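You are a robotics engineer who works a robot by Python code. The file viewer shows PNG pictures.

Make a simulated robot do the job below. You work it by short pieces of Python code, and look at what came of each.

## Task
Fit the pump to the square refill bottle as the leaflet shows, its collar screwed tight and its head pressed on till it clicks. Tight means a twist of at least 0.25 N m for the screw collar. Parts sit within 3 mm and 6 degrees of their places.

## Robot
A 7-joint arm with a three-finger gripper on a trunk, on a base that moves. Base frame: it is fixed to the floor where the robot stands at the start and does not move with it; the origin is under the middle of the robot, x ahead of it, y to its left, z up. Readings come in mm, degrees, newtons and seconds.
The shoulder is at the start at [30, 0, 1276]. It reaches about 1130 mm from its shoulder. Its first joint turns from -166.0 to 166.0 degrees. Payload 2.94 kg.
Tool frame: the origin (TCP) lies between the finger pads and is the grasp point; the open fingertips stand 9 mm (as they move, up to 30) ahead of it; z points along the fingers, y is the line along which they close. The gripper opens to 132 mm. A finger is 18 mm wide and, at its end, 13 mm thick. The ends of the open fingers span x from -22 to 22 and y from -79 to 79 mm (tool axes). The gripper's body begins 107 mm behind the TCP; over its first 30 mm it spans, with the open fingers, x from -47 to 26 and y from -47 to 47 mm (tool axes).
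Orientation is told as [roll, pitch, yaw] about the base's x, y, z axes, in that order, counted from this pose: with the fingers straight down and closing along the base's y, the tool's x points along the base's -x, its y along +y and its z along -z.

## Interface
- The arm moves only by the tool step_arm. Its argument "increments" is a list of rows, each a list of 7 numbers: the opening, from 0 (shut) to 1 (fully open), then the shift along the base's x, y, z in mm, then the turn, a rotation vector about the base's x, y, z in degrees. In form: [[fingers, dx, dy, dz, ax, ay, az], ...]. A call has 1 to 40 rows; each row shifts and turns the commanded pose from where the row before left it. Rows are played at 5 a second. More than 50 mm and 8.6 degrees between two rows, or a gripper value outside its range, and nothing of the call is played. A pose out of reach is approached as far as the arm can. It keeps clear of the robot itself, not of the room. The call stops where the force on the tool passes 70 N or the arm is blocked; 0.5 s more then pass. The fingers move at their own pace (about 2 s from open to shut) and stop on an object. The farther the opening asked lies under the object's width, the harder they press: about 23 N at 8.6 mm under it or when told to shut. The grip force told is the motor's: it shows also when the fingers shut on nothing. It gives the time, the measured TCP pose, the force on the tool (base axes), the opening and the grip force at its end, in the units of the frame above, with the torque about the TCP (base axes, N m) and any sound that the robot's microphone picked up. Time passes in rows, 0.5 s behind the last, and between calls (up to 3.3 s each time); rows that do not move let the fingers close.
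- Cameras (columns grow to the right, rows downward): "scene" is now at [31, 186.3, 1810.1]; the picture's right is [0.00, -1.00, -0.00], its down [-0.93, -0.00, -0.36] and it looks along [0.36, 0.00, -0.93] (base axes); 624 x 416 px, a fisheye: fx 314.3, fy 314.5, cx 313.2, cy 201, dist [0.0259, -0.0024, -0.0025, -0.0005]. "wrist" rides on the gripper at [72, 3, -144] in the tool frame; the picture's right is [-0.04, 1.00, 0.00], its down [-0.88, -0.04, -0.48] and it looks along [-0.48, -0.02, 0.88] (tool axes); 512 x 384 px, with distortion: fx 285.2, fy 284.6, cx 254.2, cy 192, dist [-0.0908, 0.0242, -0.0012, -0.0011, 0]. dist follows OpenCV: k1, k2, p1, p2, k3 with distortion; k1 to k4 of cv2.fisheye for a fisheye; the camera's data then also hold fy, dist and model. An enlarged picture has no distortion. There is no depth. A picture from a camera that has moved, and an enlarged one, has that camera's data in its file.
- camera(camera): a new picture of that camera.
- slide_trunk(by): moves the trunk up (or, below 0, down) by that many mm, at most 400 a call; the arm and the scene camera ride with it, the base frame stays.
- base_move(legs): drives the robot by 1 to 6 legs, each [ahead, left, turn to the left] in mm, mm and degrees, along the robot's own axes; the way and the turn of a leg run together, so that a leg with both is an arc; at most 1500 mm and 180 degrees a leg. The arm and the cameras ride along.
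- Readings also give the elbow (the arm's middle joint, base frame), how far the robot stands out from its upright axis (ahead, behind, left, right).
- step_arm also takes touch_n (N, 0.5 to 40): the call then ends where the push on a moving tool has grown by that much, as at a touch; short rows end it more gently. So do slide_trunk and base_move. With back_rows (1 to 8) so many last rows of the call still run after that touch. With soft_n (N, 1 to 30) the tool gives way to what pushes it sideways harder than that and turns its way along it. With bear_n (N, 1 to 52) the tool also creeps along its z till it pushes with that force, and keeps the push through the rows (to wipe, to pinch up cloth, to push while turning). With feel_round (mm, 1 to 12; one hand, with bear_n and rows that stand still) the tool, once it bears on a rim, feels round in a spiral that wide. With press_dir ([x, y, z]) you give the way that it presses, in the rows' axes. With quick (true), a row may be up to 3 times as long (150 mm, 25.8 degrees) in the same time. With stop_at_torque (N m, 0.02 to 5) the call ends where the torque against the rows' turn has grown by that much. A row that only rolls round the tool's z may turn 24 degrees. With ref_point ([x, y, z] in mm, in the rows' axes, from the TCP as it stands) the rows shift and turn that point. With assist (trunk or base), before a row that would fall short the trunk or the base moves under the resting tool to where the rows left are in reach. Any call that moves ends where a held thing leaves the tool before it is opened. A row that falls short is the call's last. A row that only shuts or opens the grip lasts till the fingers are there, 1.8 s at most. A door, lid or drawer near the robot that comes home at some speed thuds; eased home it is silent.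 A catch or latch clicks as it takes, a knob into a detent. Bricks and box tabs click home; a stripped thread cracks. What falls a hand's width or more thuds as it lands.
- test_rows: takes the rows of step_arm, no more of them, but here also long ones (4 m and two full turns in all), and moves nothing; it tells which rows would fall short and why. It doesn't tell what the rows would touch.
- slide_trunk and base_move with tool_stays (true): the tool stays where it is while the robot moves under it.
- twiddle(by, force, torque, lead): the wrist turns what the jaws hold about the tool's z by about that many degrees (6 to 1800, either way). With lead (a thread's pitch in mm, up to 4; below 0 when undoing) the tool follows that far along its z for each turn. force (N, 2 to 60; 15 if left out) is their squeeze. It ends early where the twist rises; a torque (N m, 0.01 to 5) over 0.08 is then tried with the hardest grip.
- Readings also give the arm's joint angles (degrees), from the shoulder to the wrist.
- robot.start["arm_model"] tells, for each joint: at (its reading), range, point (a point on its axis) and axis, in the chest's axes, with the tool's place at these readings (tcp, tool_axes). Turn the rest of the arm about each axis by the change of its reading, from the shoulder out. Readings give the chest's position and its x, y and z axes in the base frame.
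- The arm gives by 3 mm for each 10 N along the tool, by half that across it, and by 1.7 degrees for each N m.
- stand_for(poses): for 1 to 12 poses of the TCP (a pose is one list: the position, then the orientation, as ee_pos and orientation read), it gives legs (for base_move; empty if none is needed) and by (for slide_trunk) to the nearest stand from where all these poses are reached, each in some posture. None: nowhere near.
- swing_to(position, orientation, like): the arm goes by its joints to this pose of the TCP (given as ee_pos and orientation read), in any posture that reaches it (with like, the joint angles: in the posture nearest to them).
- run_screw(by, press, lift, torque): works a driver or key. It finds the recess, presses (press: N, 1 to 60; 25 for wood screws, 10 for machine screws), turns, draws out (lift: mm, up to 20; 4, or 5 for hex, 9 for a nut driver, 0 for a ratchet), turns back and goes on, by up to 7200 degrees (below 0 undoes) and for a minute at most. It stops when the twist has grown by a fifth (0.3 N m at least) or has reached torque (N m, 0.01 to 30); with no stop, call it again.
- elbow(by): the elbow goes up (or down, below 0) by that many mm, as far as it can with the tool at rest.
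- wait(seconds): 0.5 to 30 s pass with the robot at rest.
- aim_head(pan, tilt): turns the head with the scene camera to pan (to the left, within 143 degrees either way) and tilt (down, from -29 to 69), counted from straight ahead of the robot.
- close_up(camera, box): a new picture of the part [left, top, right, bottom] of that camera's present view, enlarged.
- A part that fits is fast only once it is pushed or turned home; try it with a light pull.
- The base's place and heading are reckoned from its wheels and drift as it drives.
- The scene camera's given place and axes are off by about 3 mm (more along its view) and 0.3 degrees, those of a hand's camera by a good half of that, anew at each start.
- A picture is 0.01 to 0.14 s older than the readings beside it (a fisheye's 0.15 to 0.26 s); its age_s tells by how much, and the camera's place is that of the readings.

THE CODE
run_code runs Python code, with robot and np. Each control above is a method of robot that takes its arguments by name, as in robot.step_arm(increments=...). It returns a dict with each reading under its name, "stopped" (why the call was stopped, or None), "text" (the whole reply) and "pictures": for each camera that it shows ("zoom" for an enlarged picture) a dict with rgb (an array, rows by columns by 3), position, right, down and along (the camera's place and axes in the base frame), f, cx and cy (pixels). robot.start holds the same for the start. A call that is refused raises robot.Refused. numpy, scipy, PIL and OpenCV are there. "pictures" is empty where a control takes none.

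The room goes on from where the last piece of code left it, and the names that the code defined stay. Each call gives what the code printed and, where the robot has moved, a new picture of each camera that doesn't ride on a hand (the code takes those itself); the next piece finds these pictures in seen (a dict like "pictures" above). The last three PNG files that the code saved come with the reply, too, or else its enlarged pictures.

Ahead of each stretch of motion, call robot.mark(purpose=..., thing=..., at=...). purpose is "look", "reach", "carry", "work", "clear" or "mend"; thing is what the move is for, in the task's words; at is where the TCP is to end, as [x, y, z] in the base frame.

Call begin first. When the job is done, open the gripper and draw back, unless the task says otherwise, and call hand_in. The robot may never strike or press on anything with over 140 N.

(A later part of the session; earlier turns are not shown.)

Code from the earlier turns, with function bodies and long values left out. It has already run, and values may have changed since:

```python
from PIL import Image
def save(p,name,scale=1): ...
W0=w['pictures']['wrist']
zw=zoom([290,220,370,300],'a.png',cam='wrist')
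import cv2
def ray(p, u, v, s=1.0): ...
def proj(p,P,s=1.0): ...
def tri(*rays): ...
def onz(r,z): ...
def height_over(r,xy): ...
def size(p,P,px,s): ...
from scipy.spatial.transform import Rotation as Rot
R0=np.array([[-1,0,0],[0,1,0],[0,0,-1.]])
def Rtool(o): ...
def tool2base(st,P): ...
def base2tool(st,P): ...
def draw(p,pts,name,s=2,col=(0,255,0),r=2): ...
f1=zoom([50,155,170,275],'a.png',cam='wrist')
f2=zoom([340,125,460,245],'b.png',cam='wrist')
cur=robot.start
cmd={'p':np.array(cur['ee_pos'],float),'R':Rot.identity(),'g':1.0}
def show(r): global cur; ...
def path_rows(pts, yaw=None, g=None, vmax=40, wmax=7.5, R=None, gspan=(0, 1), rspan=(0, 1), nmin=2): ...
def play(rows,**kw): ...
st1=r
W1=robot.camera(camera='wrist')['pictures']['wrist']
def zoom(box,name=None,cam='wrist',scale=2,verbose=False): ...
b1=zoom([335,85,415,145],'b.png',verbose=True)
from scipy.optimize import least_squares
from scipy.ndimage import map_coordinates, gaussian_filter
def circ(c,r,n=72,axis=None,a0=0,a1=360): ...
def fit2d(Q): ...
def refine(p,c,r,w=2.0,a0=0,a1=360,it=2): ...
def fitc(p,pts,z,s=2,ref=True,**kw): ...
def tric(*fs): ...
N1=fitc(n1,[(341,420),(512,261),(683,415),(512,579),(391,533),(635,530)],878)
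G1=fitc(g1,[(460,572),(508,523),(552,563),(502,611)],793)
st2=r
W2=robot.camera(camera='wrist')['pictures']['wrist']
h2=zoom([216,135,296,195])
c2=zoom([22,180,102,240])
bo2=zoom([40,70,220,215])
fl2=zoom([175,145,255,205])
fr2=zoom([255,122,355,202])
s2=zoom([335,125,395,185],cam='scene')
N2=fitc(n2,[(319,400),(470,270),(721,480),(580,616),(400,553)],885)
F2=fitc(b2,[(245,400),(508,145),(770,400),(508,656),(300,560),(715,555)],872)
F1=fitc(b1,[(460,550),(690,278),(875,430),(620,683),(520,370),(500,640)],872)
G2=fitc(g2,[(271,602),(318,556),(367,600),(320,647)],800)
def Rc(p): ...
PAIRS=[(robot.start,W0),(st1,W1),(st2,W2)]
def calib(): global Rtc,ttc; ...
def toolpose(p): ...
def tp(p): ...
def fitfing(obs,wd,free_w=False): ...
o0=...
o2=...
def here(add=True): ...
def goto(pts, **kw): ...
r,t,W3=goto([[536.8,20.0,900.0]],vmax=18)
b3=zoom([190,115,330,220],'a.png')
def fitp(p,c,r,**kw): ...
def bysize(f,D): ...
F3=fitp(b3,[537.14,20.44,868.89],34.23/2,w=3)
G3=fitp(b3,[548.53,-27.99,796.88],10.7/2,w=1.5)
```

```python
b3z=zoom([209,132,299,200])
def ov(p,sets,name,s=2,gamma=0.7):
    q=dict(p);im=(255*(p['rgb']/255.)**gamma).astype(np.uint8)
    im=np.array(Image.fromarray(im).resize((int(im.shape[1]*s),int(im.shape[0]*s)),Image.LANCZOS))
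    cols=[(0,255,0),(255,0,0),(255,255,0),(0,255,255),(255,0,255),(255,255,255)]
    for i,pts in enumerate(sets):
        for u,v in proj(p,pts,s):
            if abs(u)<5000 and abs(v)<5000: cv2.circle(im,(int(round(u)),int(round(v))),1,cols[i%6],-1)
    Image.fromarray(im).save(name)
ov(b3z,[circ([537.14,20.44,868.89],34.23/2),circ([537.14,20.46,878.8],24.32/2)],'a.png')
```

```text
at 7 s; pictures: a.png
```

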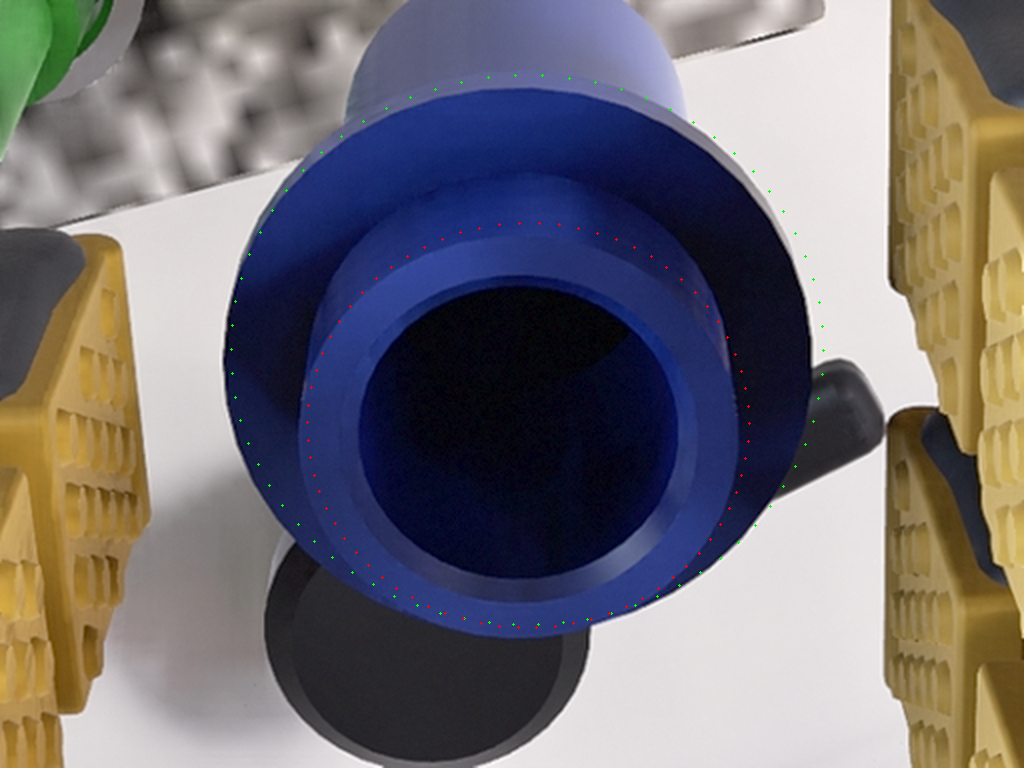

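```python
r=play([[36/132,0,0,3.0,0,0,0],[36/132,0,0,0,0,0,0],[14/132,0,0,0,0,0,0],[14/132,0,0,0,0,0,0]])
t,W4=here()
b4=zoom([190,115,330,220],'a.png')
b4z=zoom([209,132,299,200])
s4=zoom([335,125,395,185],'b.png',cam='scene',scale=1.5)
```

```text
{'clock': 8.7, 'ee_pos': [537.2, 20.6, 900.0], 'orientation': [0.0, 0.2, 0.0], 'force': [-0.3, 0.3, -0.1], 'moment': [0.03, 0.0, -0.02], 'grip_width': 23.2, 'gripper_force': 20.1, 'joint angles': [-2.2, 27.1, 34.7, 97.7, -0.2, 20.3, 2.3], 'stopped': None}
  > mean force: [-0.11, 0.09, -0.01]
  > joints allow a turn about the tool's z of: [170.0, -170.0]
cmd [536.8  20.  903. ] [0. 0. 0.]
tool [536.72  19.41 899.51] [ 0.04  0.11 -0.04]
at 9 s; pictures: scene, a.png, b.png
```

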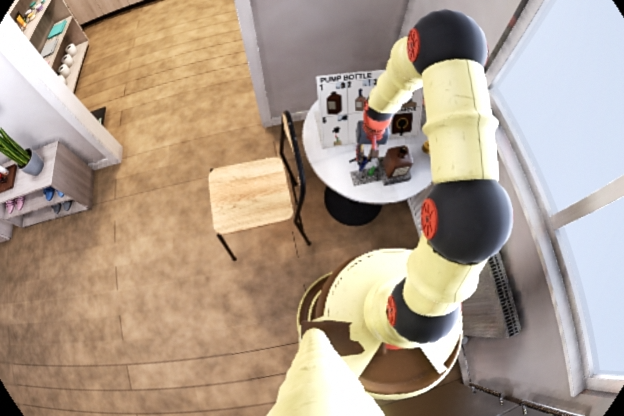

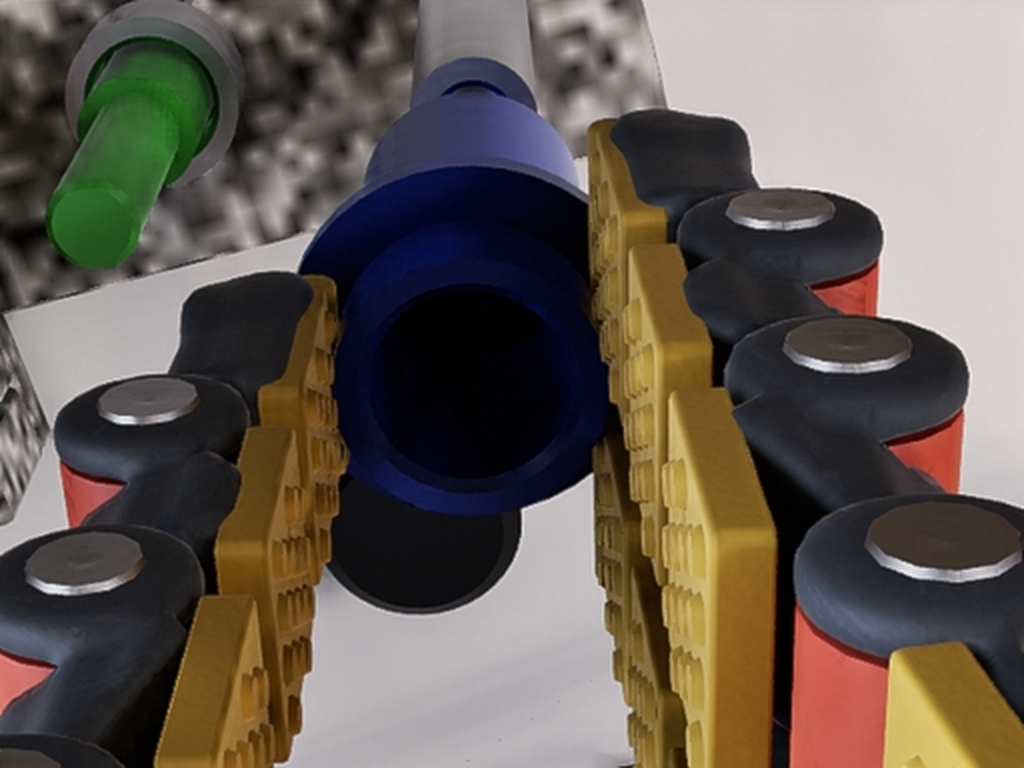

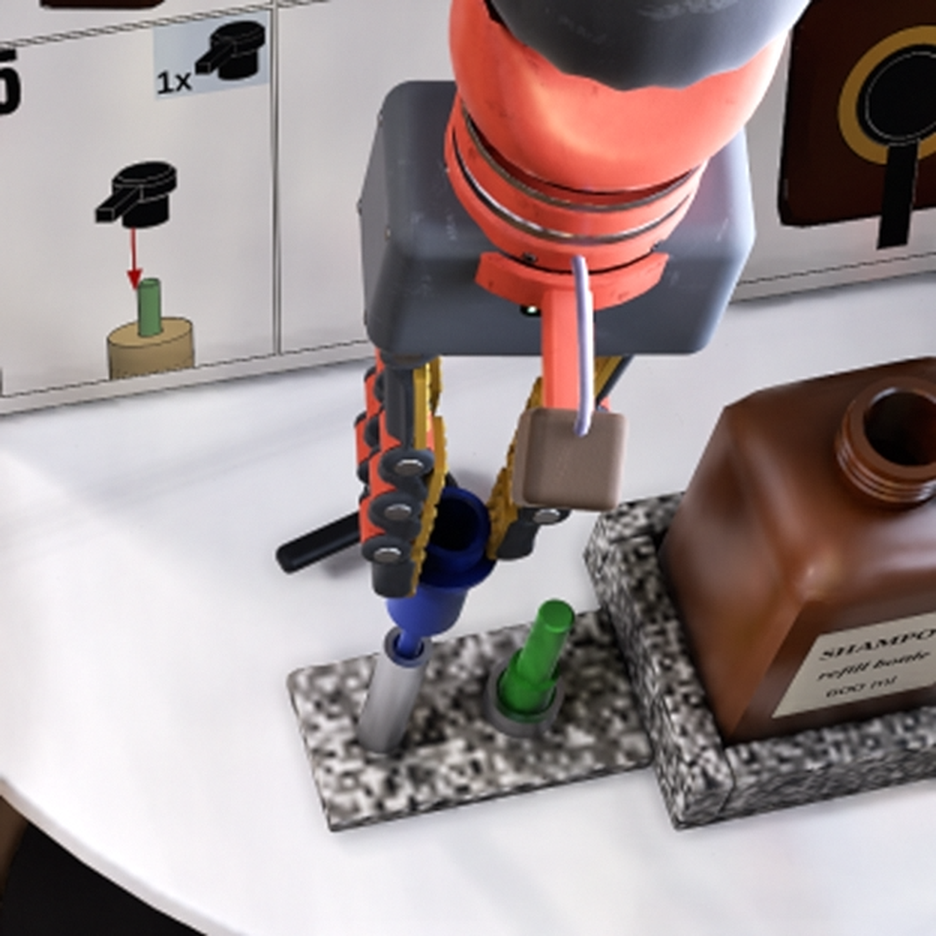

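```python
from math import comb
def bez(P,n=300):
    P=np.array(P,float);t=np.linspace(0,1,n);m=len(P)-1
    return sum(comb(m,i)*((1-t)**(m-i)*t**i)[:,None]*P[i] for i in range(m+1))
def curve_rows(C,g=None,yaw=None,vmax=35,v0=6,v1=6,acc=7,gat=0,rspan=(0,1),wmax=8.0):
    s=np.r_[0,np.cumsum(np.linalg.norm(np.diff(C,axis=0),axis=1))];L=s[-1]
    R1=cmd['R'] if yaw is None else Rot.from_euler('z',yaw,degrees=True)
    rv=(R1*cmd['R'].inv()).as_rotvec(degrees=True);A=np.linalg.norm(rv)
    if A>1e-6: vmax=min(vmax,wmax/A*L*(rspan[1]-rspan[0]))
    for N in range(1,200):
        i=np.arange(N);v=np.minimum(np.minimum(v0+acc*i,v1+acc*(N-1-i)),vmax)
        if v.sum()>=L: break
    e=np.r_[0,np.cumsum(v)]/v.sum()
    Q=np.stack([np.interp(e*L,s,C[:,k]) for k in range(3)],1)
    er=np.clip((e-rspan[0])/(rspan[1]-rspan[0]),0,1)
    g1=cmd['g'] if g is None else g
    return [[float(g1 if e[i+1]>=gat else cmd['g'])]+[float(x) for x in Q[i+1]-Q[i]]+[float(x) for x in rv*(er[i+1]-er[i])] for i in range(N)]
NECK=np.array([569.33,-120.28,881.4])
p0=t.copy(); p1=p0+[0,0,85]; pe=np.array([568.8,-120.7,1075])
C=np.vstack([bez([p0,p1]),bez([p1,[p0[0],p0[1],1075],[552,-45,1088],pe])])
cmd['p']=p0
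rows=curve_rows(C,v0=5,acc=5,vmax=32); print(len(rows),robot.test_rows(increments=rows)['text'])
robot.mark(purpose='carry',thing='pump body (blue)',at=[568.8,-120.7,915])
r=play(rows); t,W5=here(); save(W5,'a.png',2)
b5=zoom([190,85,330,190],'b.png')
s5=zoom([375,105,435,175],'c.png',cam='scene',scale=1.5)
```

```text
15 every row is in reach
{'clock': 12.7, 'ee_pos': [569.1, -119.3, 1077.4], 'orientation': [0.0, 0.1, 0.0], 'force': [-0.1, 0.6, -1.2], 'moment': [0.04, 0.01, -0.01], 'grip_width': 23.2, 'gripper_force': 20.2, 'joint angles': [12.5, 16.2, 25.3, 97.1, 0.0, 41.2, -12.6], 'stopped': None}
  > joints allow a turn about the tool's z of: [180.0, -160.0]
cmd [ 568.8 -120.7 1075. ] [0. 0. 0.]
tool [ 570.15 -118.81 1077.83] [0.05 0.1  0.01]
at 13 s; pictures: scene, a.png, b.png, c.png
```

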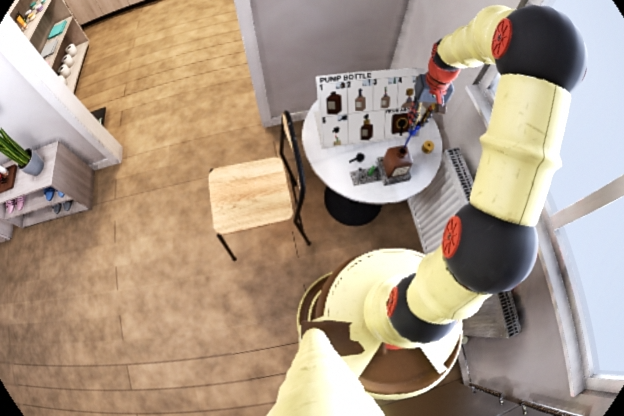

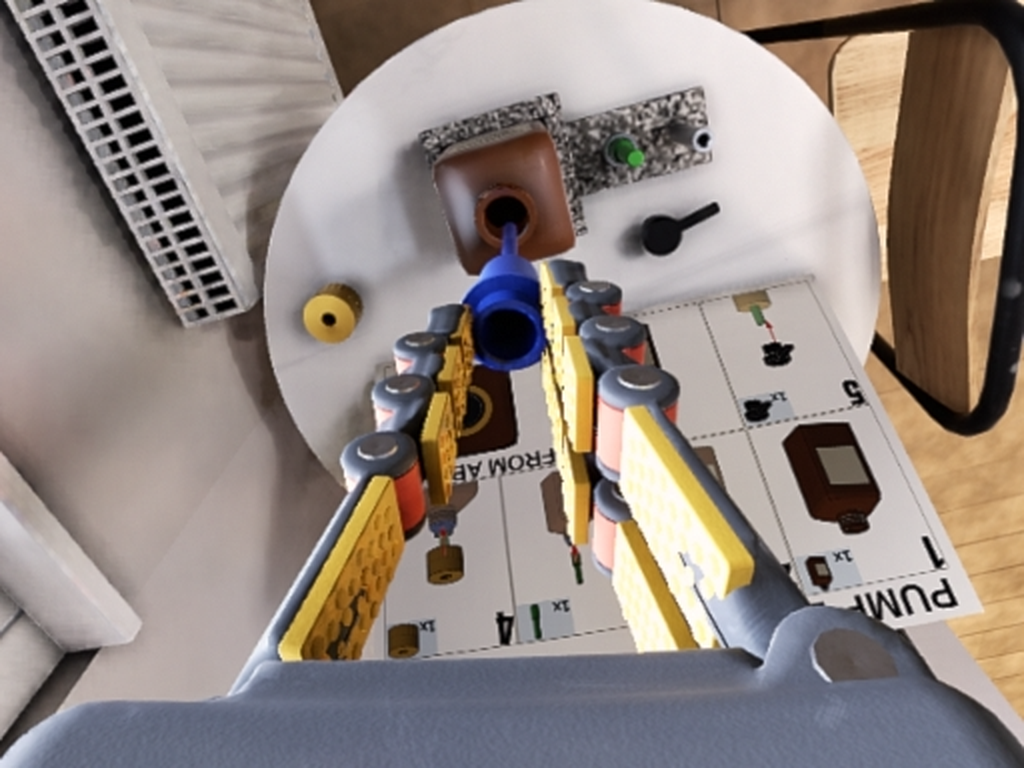

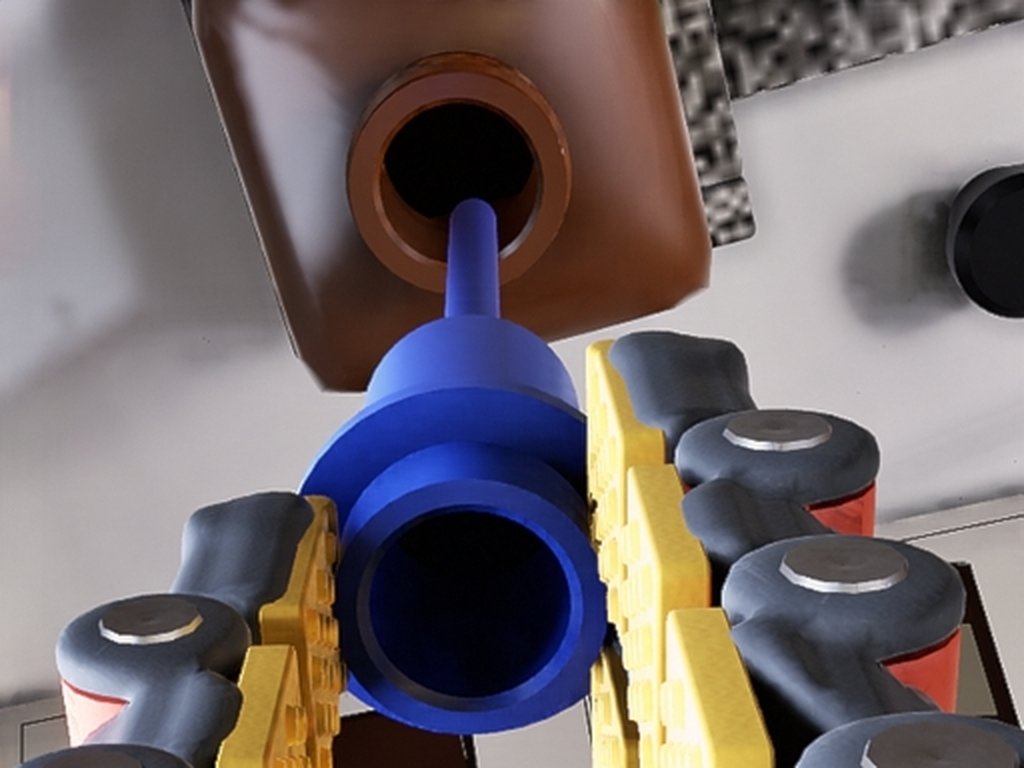

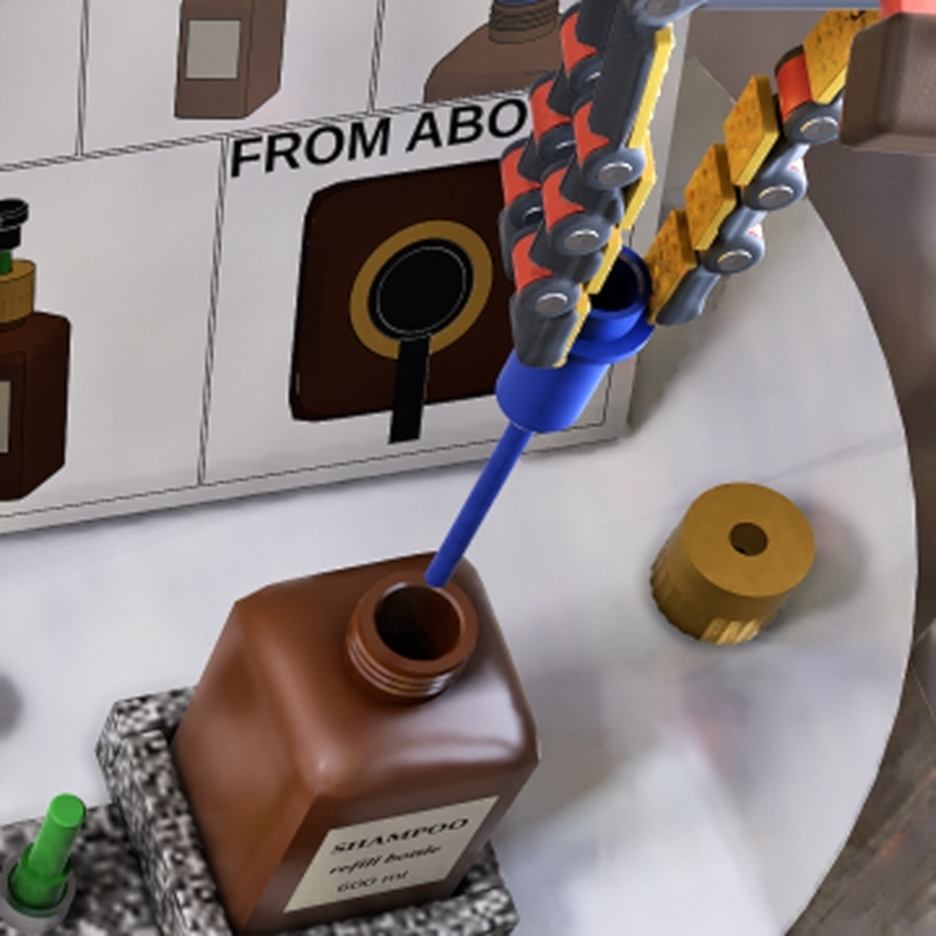

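```python
h5=zoom([300,85,380,145],'b.png'); c5=zoom([127,127,207,187],'c.png'); n5=zoom([213,80,293,140]); b5z=zoom([209,122,299,190]); bo5=zoom([200,38,360,158])
N5=fitp(n5,NECK,27.78/2,w=3); print(bysize(N5,27.78)); tric(N1,N2,N5)
B5=fitc(b5,[(357,603),(470,502),(583,600),(470,709)],t[2]-20.7); B5=fitp(b5z,B5['c'],B5['r']); X=bysize(B5,19.845); print(X,X-t)
top=B5['c']
print('tube tip',height_over(ray(b5,473,221,2),top[:2]))
print('barrel bottom near edge',height_over(ray(b5,471,315,2),top[:2]-[12.15,0]))
print('barrel bottom from W1', height_over(ray(b1,385,310,2),np.array([537.14,20.45])-12.15*np.array([78.2,135])/156))
ov(b5,[circ(top,12.15),circ(top-[0,0,10],17.1),circ(top-[0,0,13],17.1),circ(top-[0,0,55],12.15),circ(top-[0,0,151],3.5)],'a.png')
```

```text
c [ 570.32 -120.38  881.4 ] D 26.93 err 0.165 72
[ 572.58 -120.53  870.72]
X [ 569.87 -120.43  880.85] gap [0.25 0.41 0.56] D [27.82 27.86 26.97]
  c [ 569.97 -118.45 1057.13] D 19.77 err 0.030 118
  c [ 569.97 -118.41 1057.13] D 19.79 err 0.020 120
[ 570.18 -118.42 1056.64] [  0.03   0.39 -21.19]
tube tip [ 569.99 -118.    912.02]
barrel bottom near edge [ 557.85 -117.81 1006.83]
barrel bottom from W1 [530.55  10.22 828.01]
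at 13 s; pictures: b.png, c.png, a.png
```

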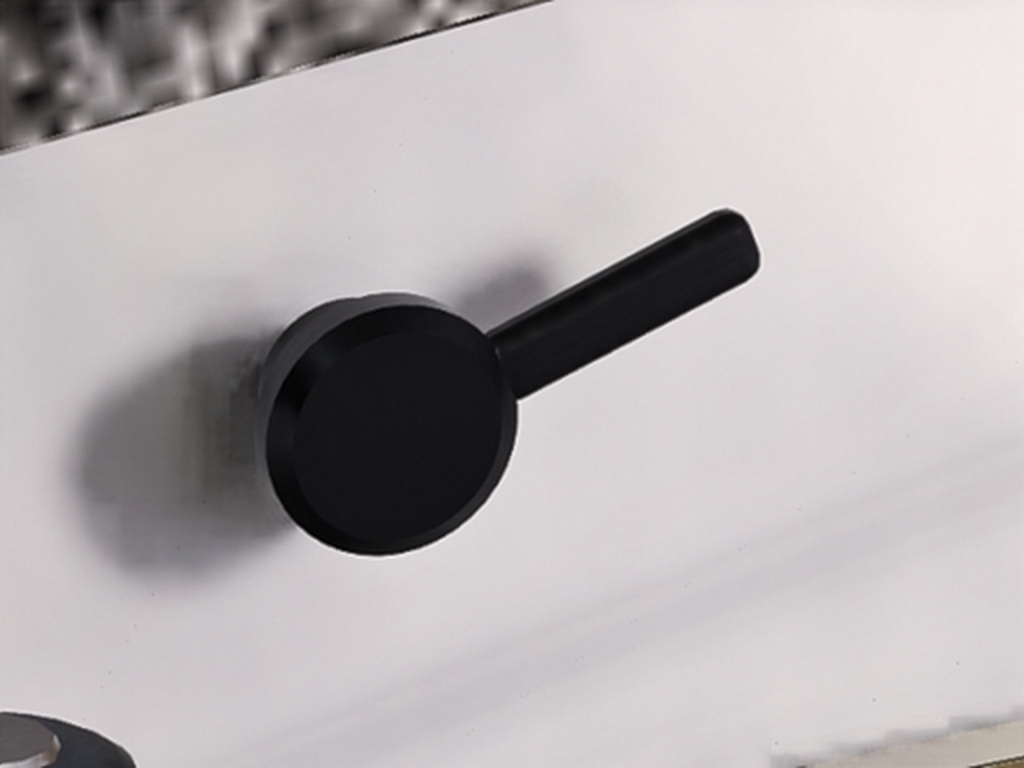

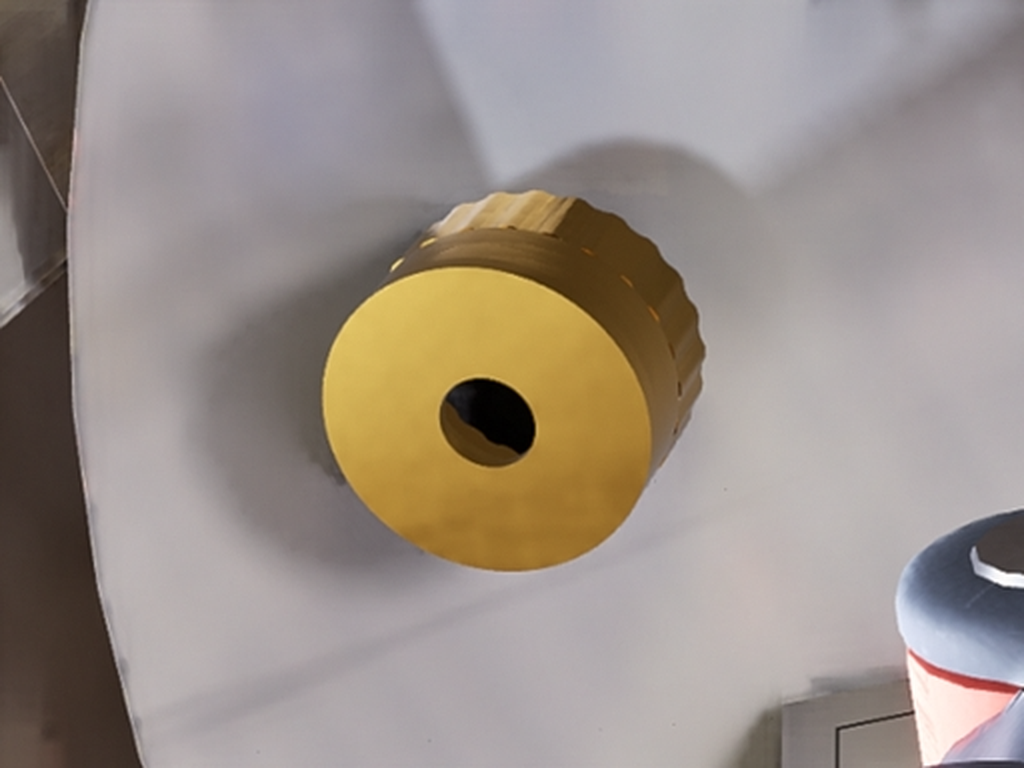

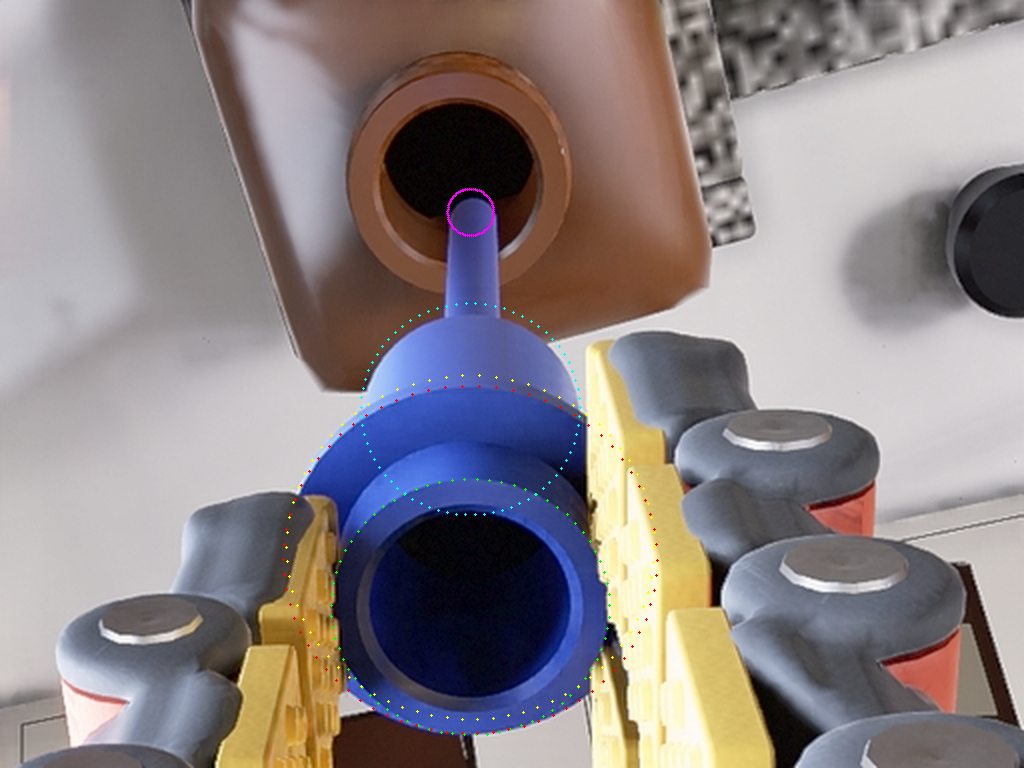

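```python
def rel(d,**kw):
    pk={k:kw.pop(k) for k in list(kw) if k in ('touch_n','back_rows','soft_n','bear_n','assist','stop_at_torque')}
    hold=kw.pop('hold',0)
    d=np.atleast_2d(np.array(d,float))
    rows=curve_rows(bez(np.vstack([[0,0,0],d])),**kw)
    rows+=[[rows[-1][0],0,0,0,0,0,0]]*hold
    return play(rows,**pk)
r=rel([[-0.4,-1.3,-40],[-0.4,-1.3,-111]],v0=8,v1=4,acc=6,vmax=22)
t,W6=here(); b6=zoom([200,100,310,185],'a.png'); s6=zoom([375,120,435,180],'b.png',cam='scene',scale=1.5)
top=t+[0,0.39,-21.0]
ov(b6,[circ(top,12.15),circ(NECK,35.44/2),circ(NECK,27.78/2),circ(top-[0,0,50.5],12.15)],'a.png')
```

```text
{'clock': 14.6, 'ee_pos': [569.4, -122.5, 965.4], 'orientation': [0.1, 0.2, 0.0], 'force': [-0.1, 0.2, 0.0], 'moment': [0.0, -0.02, -0.04], 'grip_width': 23.2, 'gripper_force': 20.2, 'joint angles': [12.8, 24.9, 30.4, 94.2, 0.0, 30.2, -12.9], 'stopped': None}
  > joints allow a turn about the tool's z of: [180.0, -160.0]
cmd [ 568.4 -122.   964. ] [0. 0. 0.]
tool [ 570.11 -121.36  964.9 ] [ 0.07  0.2  -0.01]
at 15 s; pictures: scene, b.png, a.png
```

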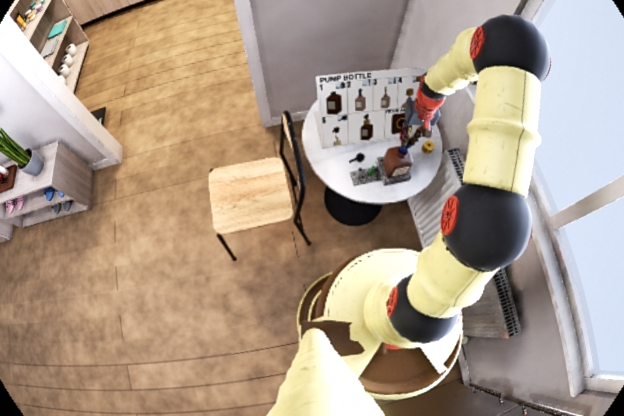

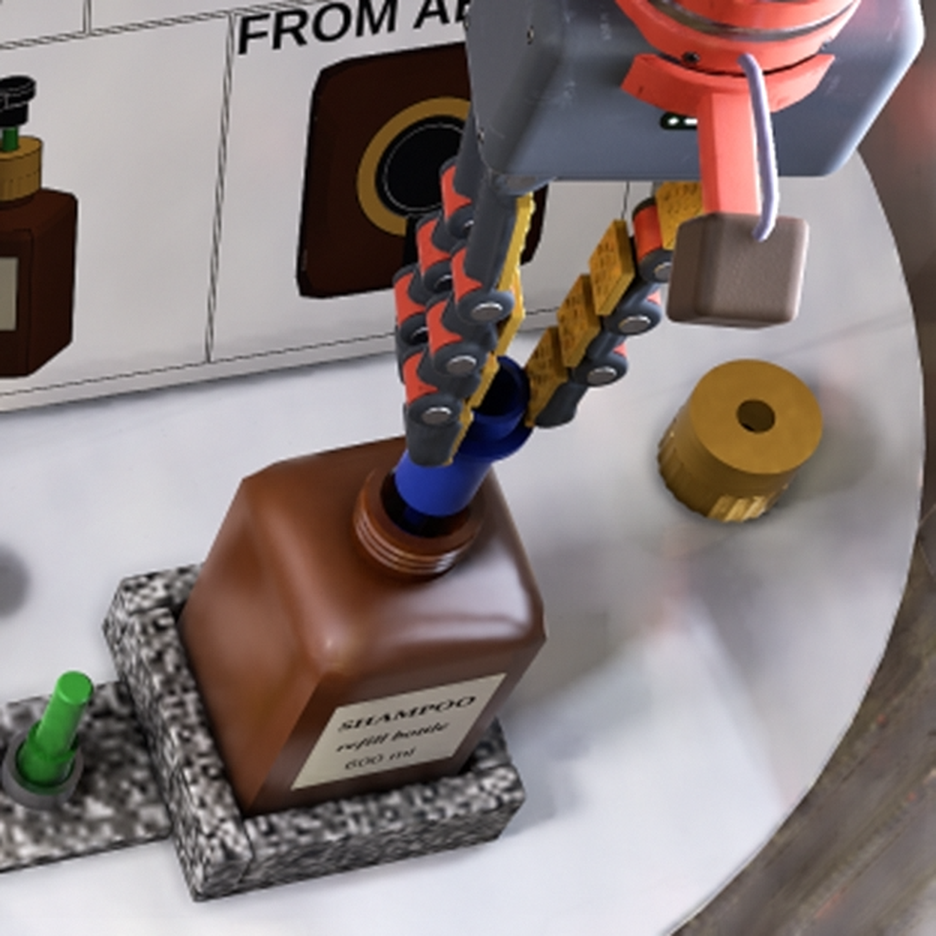

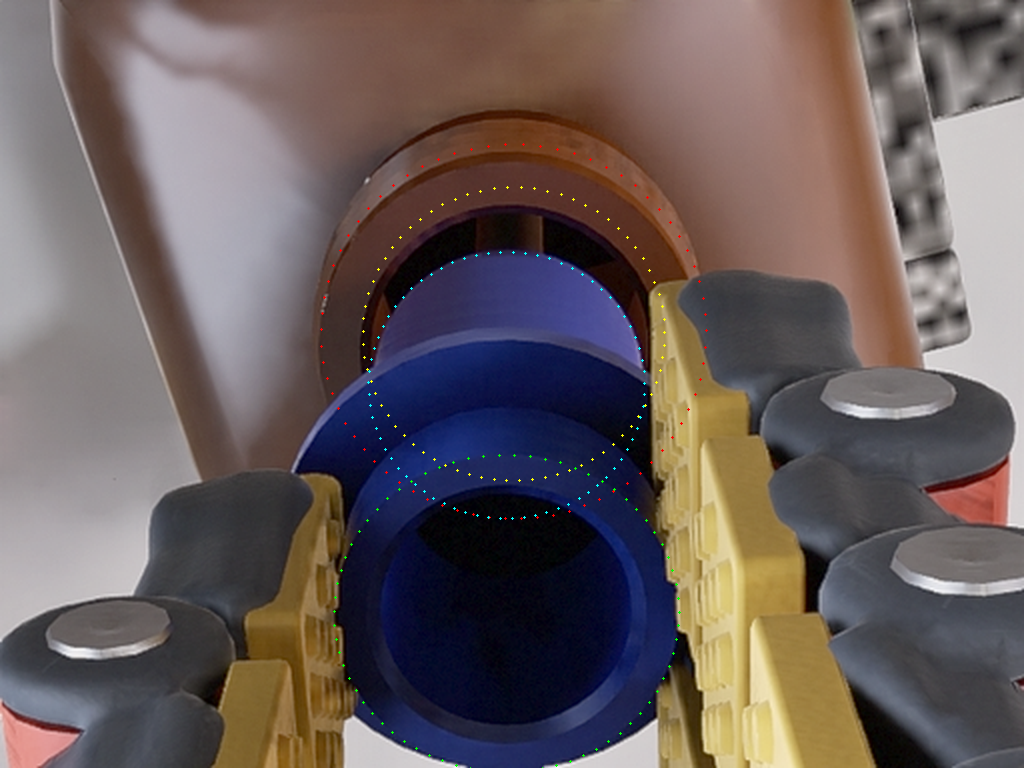

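```python
def edges(p,c,r,w=2.0,arcs=((0,360),),step=3,thr=2):
    im=gaussian_filter(p['rgb'].astype(float),(0.7,0.7,0)); out=[]
    for a0,a1 in arcs:
        n=int((a1-a0)/step)
        U=proj(p,circ(c,r,n,a0=a0,a1=a1));U2=proj(p,circ(c,r+0.1,n,a0=a0,a1=a1))
        for u,u2 in zip(U,U2):
            nn=(u2-u)/np.linalg.norm(u2-u);tt=np.arange(-w-0.5,w+0.51,0.125);X=u+tt[:,None]*nn
            if X.min()<0 or X[:,0].max()>im.shape[1]-1 or X[:,1].max()>im.shape[0]-1: continue
            V=np.stack([map_coordinates(im[...,k],[X[:,1],X[:,0]],order=1) for k in range(3)],1)
            G=np.linalg.norm(V[8:]-V[:-8],axis=1);k=G.argmax()
            if 0<k<len(G)-1 and G[k]>thr: out.append(X[k+4])
    return np.array(out)
def fitxy(p,c,r,w=2.0,arcs=((0,360),),it=3):
    c=np.array(c,float)
    for _ in range(it):
        E=edges(p,c,r,w,arcs);Q=np.array([onz(ray(p,*e),c[2]) for e in E])
        s=least_squares(lambda x:np.hypot(Q[:,0]-x[0],Q[:,1]-x[1])-r,c[:2],loss='cauchy',f_scale=0.1);c[:2]=s.x
    print('  c',c,'err %.3f'%np.median(np.abs(s.fun)),len(Q)); return c
c=fitxy(b6,NECK+[1.5,-0.3,0],27.78/2,arcs=((110,260),),w=1.5); c_=fitxy(b6,NECK+[1.5,-0.3,0],35.44/2,arcs=((115,270),),w=1.5)
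print(c-top,c_-top)
C0=fitc(zw,[(239,285),(315,220),(391,272),(315,336)],752,s=1.5); C2=fitc(c2,[(123,188),(185,138),(317,240),(255,292)],752,s=1); C5=fitc(c5,[(323,400),(460,267),(652,440),(520,571)],752)
tric(C0,C2,C5);tric(C0,C2);tric(C0,C5);tric(C2,C5)
Ch5=fitc(c5,[(440,418),(480,378),(535,428),(496,466)],754)
D2=fitc(h2,[(251,412),(412,266),(574,415),(415,563)],745); D5=fitc(h5,[(267,450),(405,306),(517,410),(378,555)],745); tric(D2,D5)
```

```text
c [ 570.89 -120.66  881.4 ] err 0.026 50
  c [ 570.87 -120.65  881.4 ] err 0.035 44
[  0.78   0.31 -62.5 ] [  0.77   0.32 -62.5 ]
  c [ 676.97 -282.3   752.  ] D 46.06 err 0.092 116
  c [ 677.77 -284.01  752.  ] D 46.21 err 0.054 119
  c [ 680.13 -283.15  752.  ] D 46.25 err 0.048 119
X [ 678.03 -282.79  752.59] gap [1.3  0.92 1.74] D [46.08 46.12 46.13]
X [ 676.53 -282.63  753.17] gap [0.46 0.46] D [45.98 46.02]
X [ 679.43 -282.58  750.89] gap [1.31 1.31] D [46.24 46.3 ]
X [ 678.75 -283.36  752.47] gap [1.23 1.23] D [46.18 46.18]
  c [ 679.4  -282.41  754.  ] D 13.43 err 0.049 120
  c [618.09   7.67 745.  ] D 34.02 err 0.029 111
  c [619.75   8.83 745.  ] D 34.04 err 0.038 112
X [618.75   8.14 745.57] gap [0.95 0.95] D [33.99 33.98]
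at 15 s; pictures: none, as the robot has not moved
```

```python
g=cmd['g']
rows=[[g,0.5,0.3,-3,0,0,0],[g,0.3,0.1,-4,0,0,0]]+[[g,0,0,-5,0,0,0]]*7+[[g,0,0,-3,0,0,0],[g,0,0,-2,0,0,0]]+[[g,0,0,-1,0,0,0]]*6
r=play(rows,touch_n=4)
t,W7=here(); b7=zoom([200,115,310,200],'a.png'); s7=zoom([375,120,435,180],'b.png',cam='scene',scale=1.5)
```

```text
{'clock': 18.2, 'ee_pos': [568.7, -120.7, 915.3], 'orientation': [0.0, 0.2, 0.0], 'force': [-0.9, 0.2, 0.1], 'moment': [-0.01, 0.02, 0.0], 'grip_width': 23.2, 'gripper_force': 20.1, 'joint angles': [12.7, 29.4, 32.4, 92.0, 0.0, 26.0, -12.7], 'stopped': "stopped in row 15: the force on the tool changed by as much as was asked; the commanded pose now lies on the row's line, as far along as the tool got"}
  > joints allow a turn about the tool's z of: [180.0, -160.0]
  > stopped in row 15: the force on the tool changed by as much as was asked; the commanded pose now lies on the row's line, as far along as the tool got
cmd [ 568.7 -120.7  915.3] [0. 0. 0.]
tool [ 569.11 -120.59  914.92] [ 0.01  0.2  -0.05]
at 18 s; pictures: scene, a.png, b.png
```

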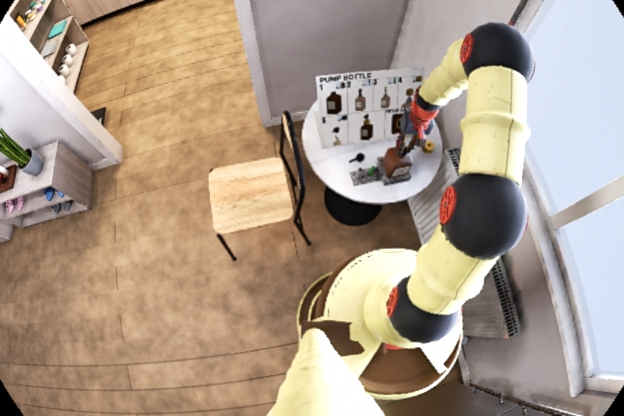

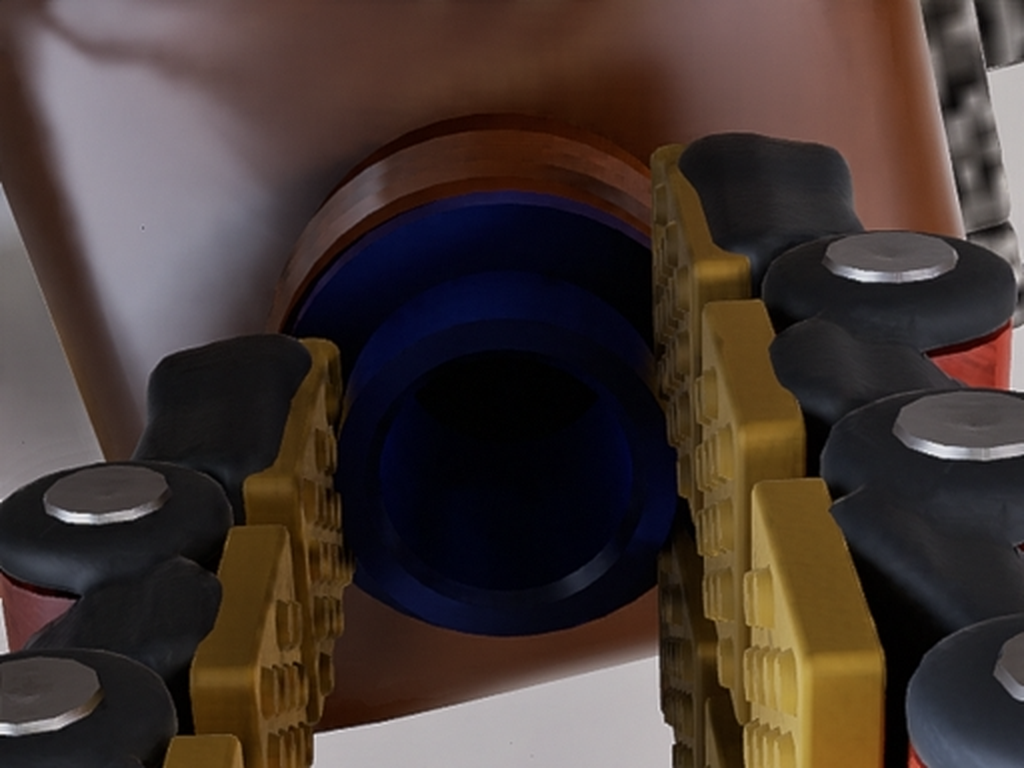

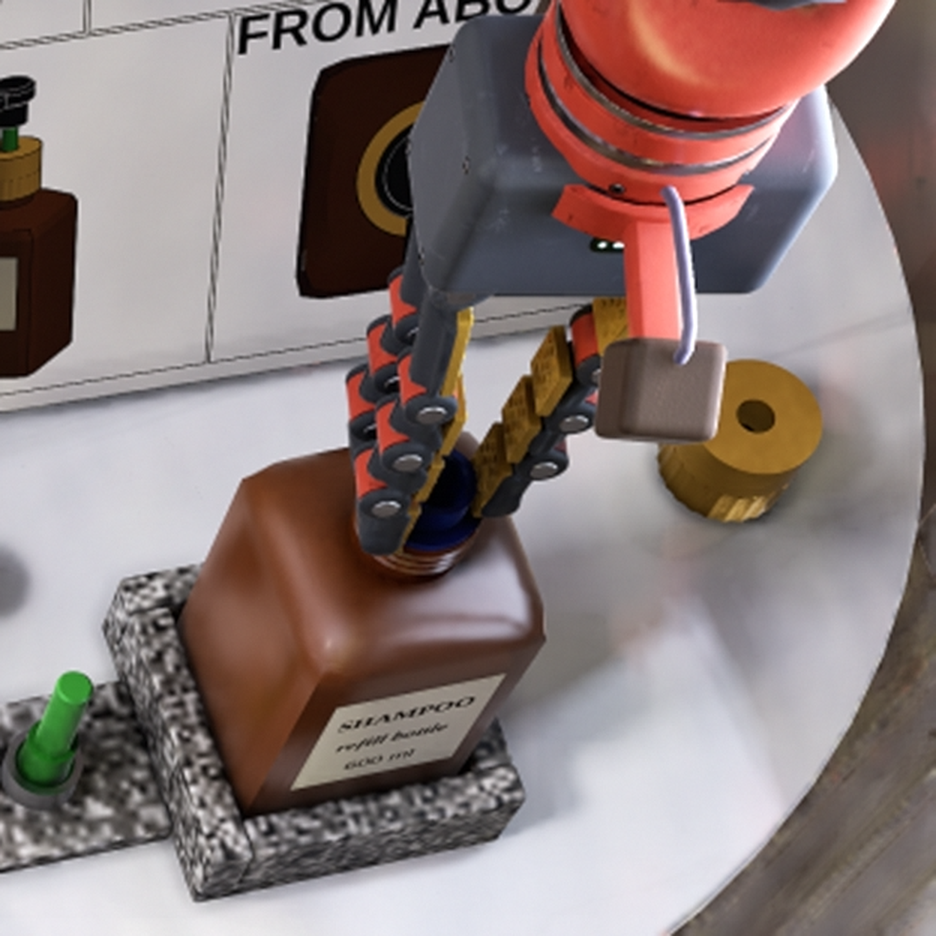

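```python
def pos(): 
    w=robot.camera(camera='wrist')['pictures']['wrist']; return (toolpose(w)[0]+np.array(cur['ee_pos']))/2
p0=pos(); print(p0)
robot.mark(purpose='clear',thing='pump body (blue)',at=[569,-120.6,935])
g=34/132
r=play([[g,0,0,0,0,0,0]])
robot.mark(purpose='reach',thing='pump stem (green)',at=[548.5,-28.8,812])
pe=np.array([548.6,-28.8,812.0]); p1=p0+[0,0,14]; p2=pe+[0,0,70]
C=np.vstack([bez([p0,p1]),bez([p1,p1+[0,0,35],[pe[0],pe[1],975],p2]),bez([p2,pe])])
rows=curve_rows(C,v0=6,v1=4,acc=6,vmax=28); print(len(rows))
r=play(rows); t,W8=here(); save(W8,'a.png',2); g8=zoom([209,128,299,196],'b.png'); s8=zoom([345,125,415,195],'c.png',cam='scene',scale=1.5)
```

```text
[ 568.9  -120.64  915.11]
{'clock': 18.9, 'ee_pos': [569.1, -119.7, 914.0], 'orientation': [0.0, 0.2, 0.0], 'force': [0.4, 0.3, 0.6], 'moment': [-0.02, -0.05, 0.04], 'grip_width': 34.4, 'gripper_force': 0.0, 'joint angles': [12.7, 29.7, 32.3, 91.7, 0.0, 26.1, -12.7], 'stopped': None}
  > mean force: [-0.03, -0.27, 0.42]
  > joints allow a turn about the tool's z of: [180.0, -160.0]
cmd [ 568.7 -120.7  915.3] [0. 0. 0.]
13
{'clock': 22.0, 'ee_pos': [548.9, -28.2, 811.7], 'orientation': [0.0, 0.2, -0.1], 'force': [-1.0, -1.0, 0.6], 'moment': [0.04, 0.04, 0.02], 'grip_width': 34.4, 'gripper_force': 0.0, 'joint angles': [3.1, 37.4, 37.8, 89.0, -0.1, 15.6, -3.0], 'stopped': None}
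  > joints allow a turn about the tool's z of: [170.0, -170.0]
cmd [548.4  -28.86 812.19] [0. 0. 0.]
tool [549.22 -28.92 811.37] [-0.05  0.23 -0.13]
at 22 s; pictures: scene, a.png, b.png, c.png
```

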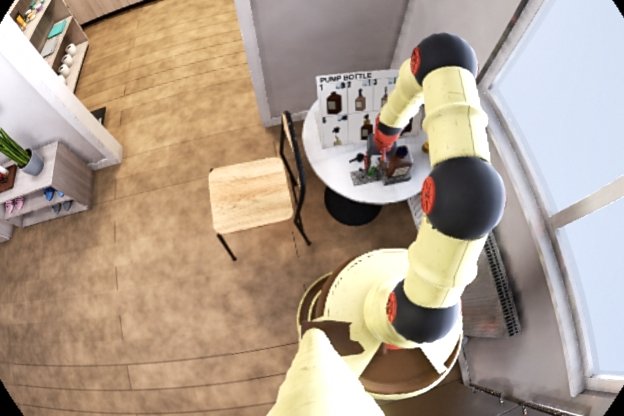

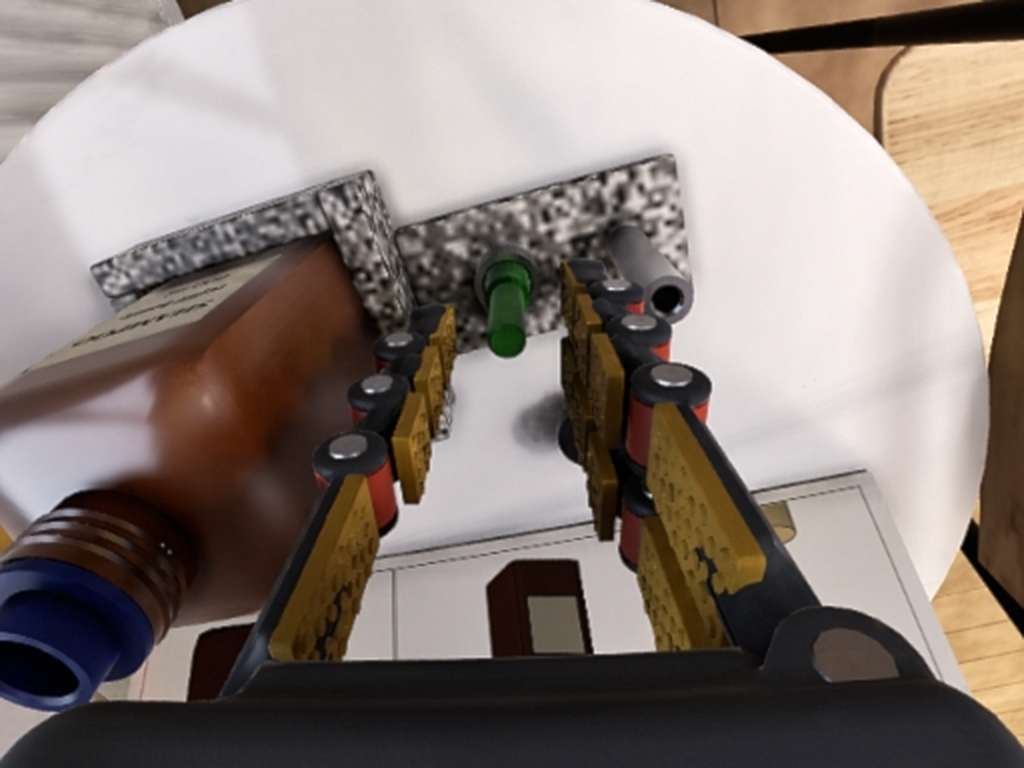

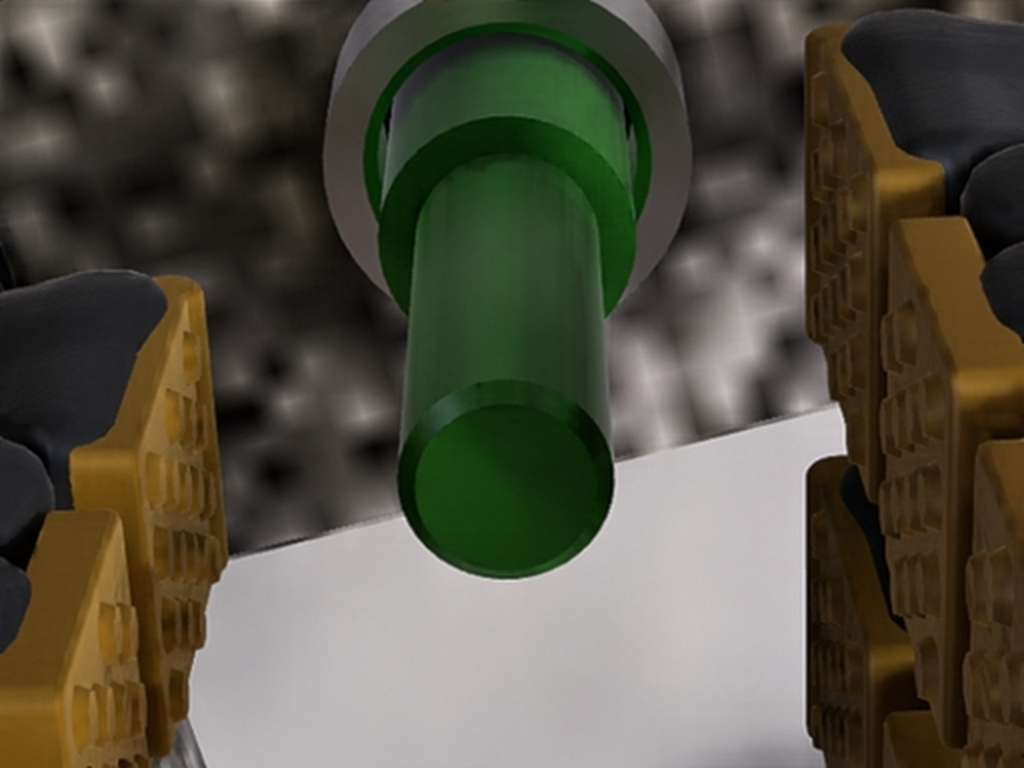

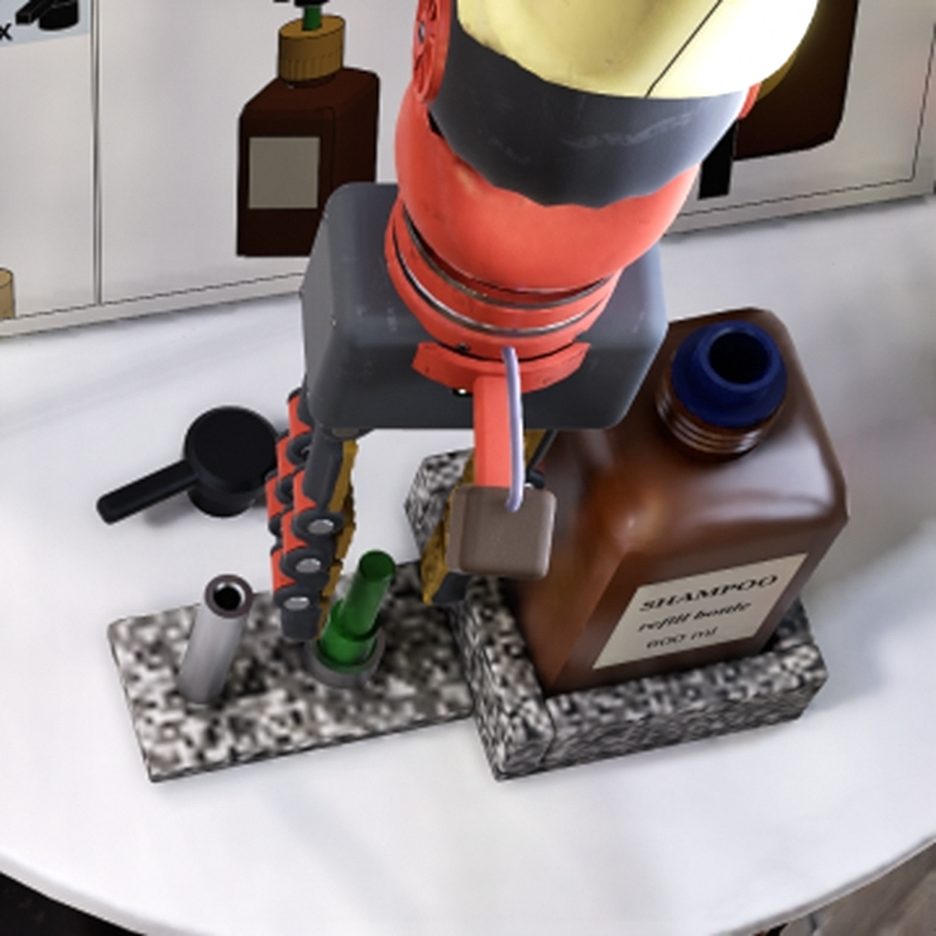

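```python
G8=fitc(g8,[(415,490),(506,403),(597,488),(506,574)],796.9); print(G8['c']-t)
G8o=fitc(g8,[(398,480),(506,381),(614,478),(506,578)],795.9,w=1.5); print(G8o['c']-t)
H8=fitc(g8,[(323,165),(400,30),(691,165),(390,295),(630,290)],740.7); print(H8['c']-t)
P8=fitc(g8,[(378,240),(506,116),(636,238),(420,150),(600,158)],760,ref=False); print(height_over(P8['ray'],G8['c'][:2]))
n8=zoom([0,235,130,360],'a.png'); pl8=zoom([150,65,360,190],'b.png')
```

```text
c [548.24 -29.06 796.9 ] D 9.86 err 0.024 116
[ -0.99  -0.14 -14.47]
  c [548.23 -29.07 795.9 ] D 11.82 err 0.017 119
[ -1.    -0.15 -15.47]
  c [548.75 -29.27 740.7 ] D 25.69 err 0.028 55
[ -0.47  -0.34 -70.67]
  c [547.53 -29.12 760.  ] D 16.52 err 0.023 5
[548.23 -29.16 758.05]
at 22 s; pictures: a.png, b.png
```

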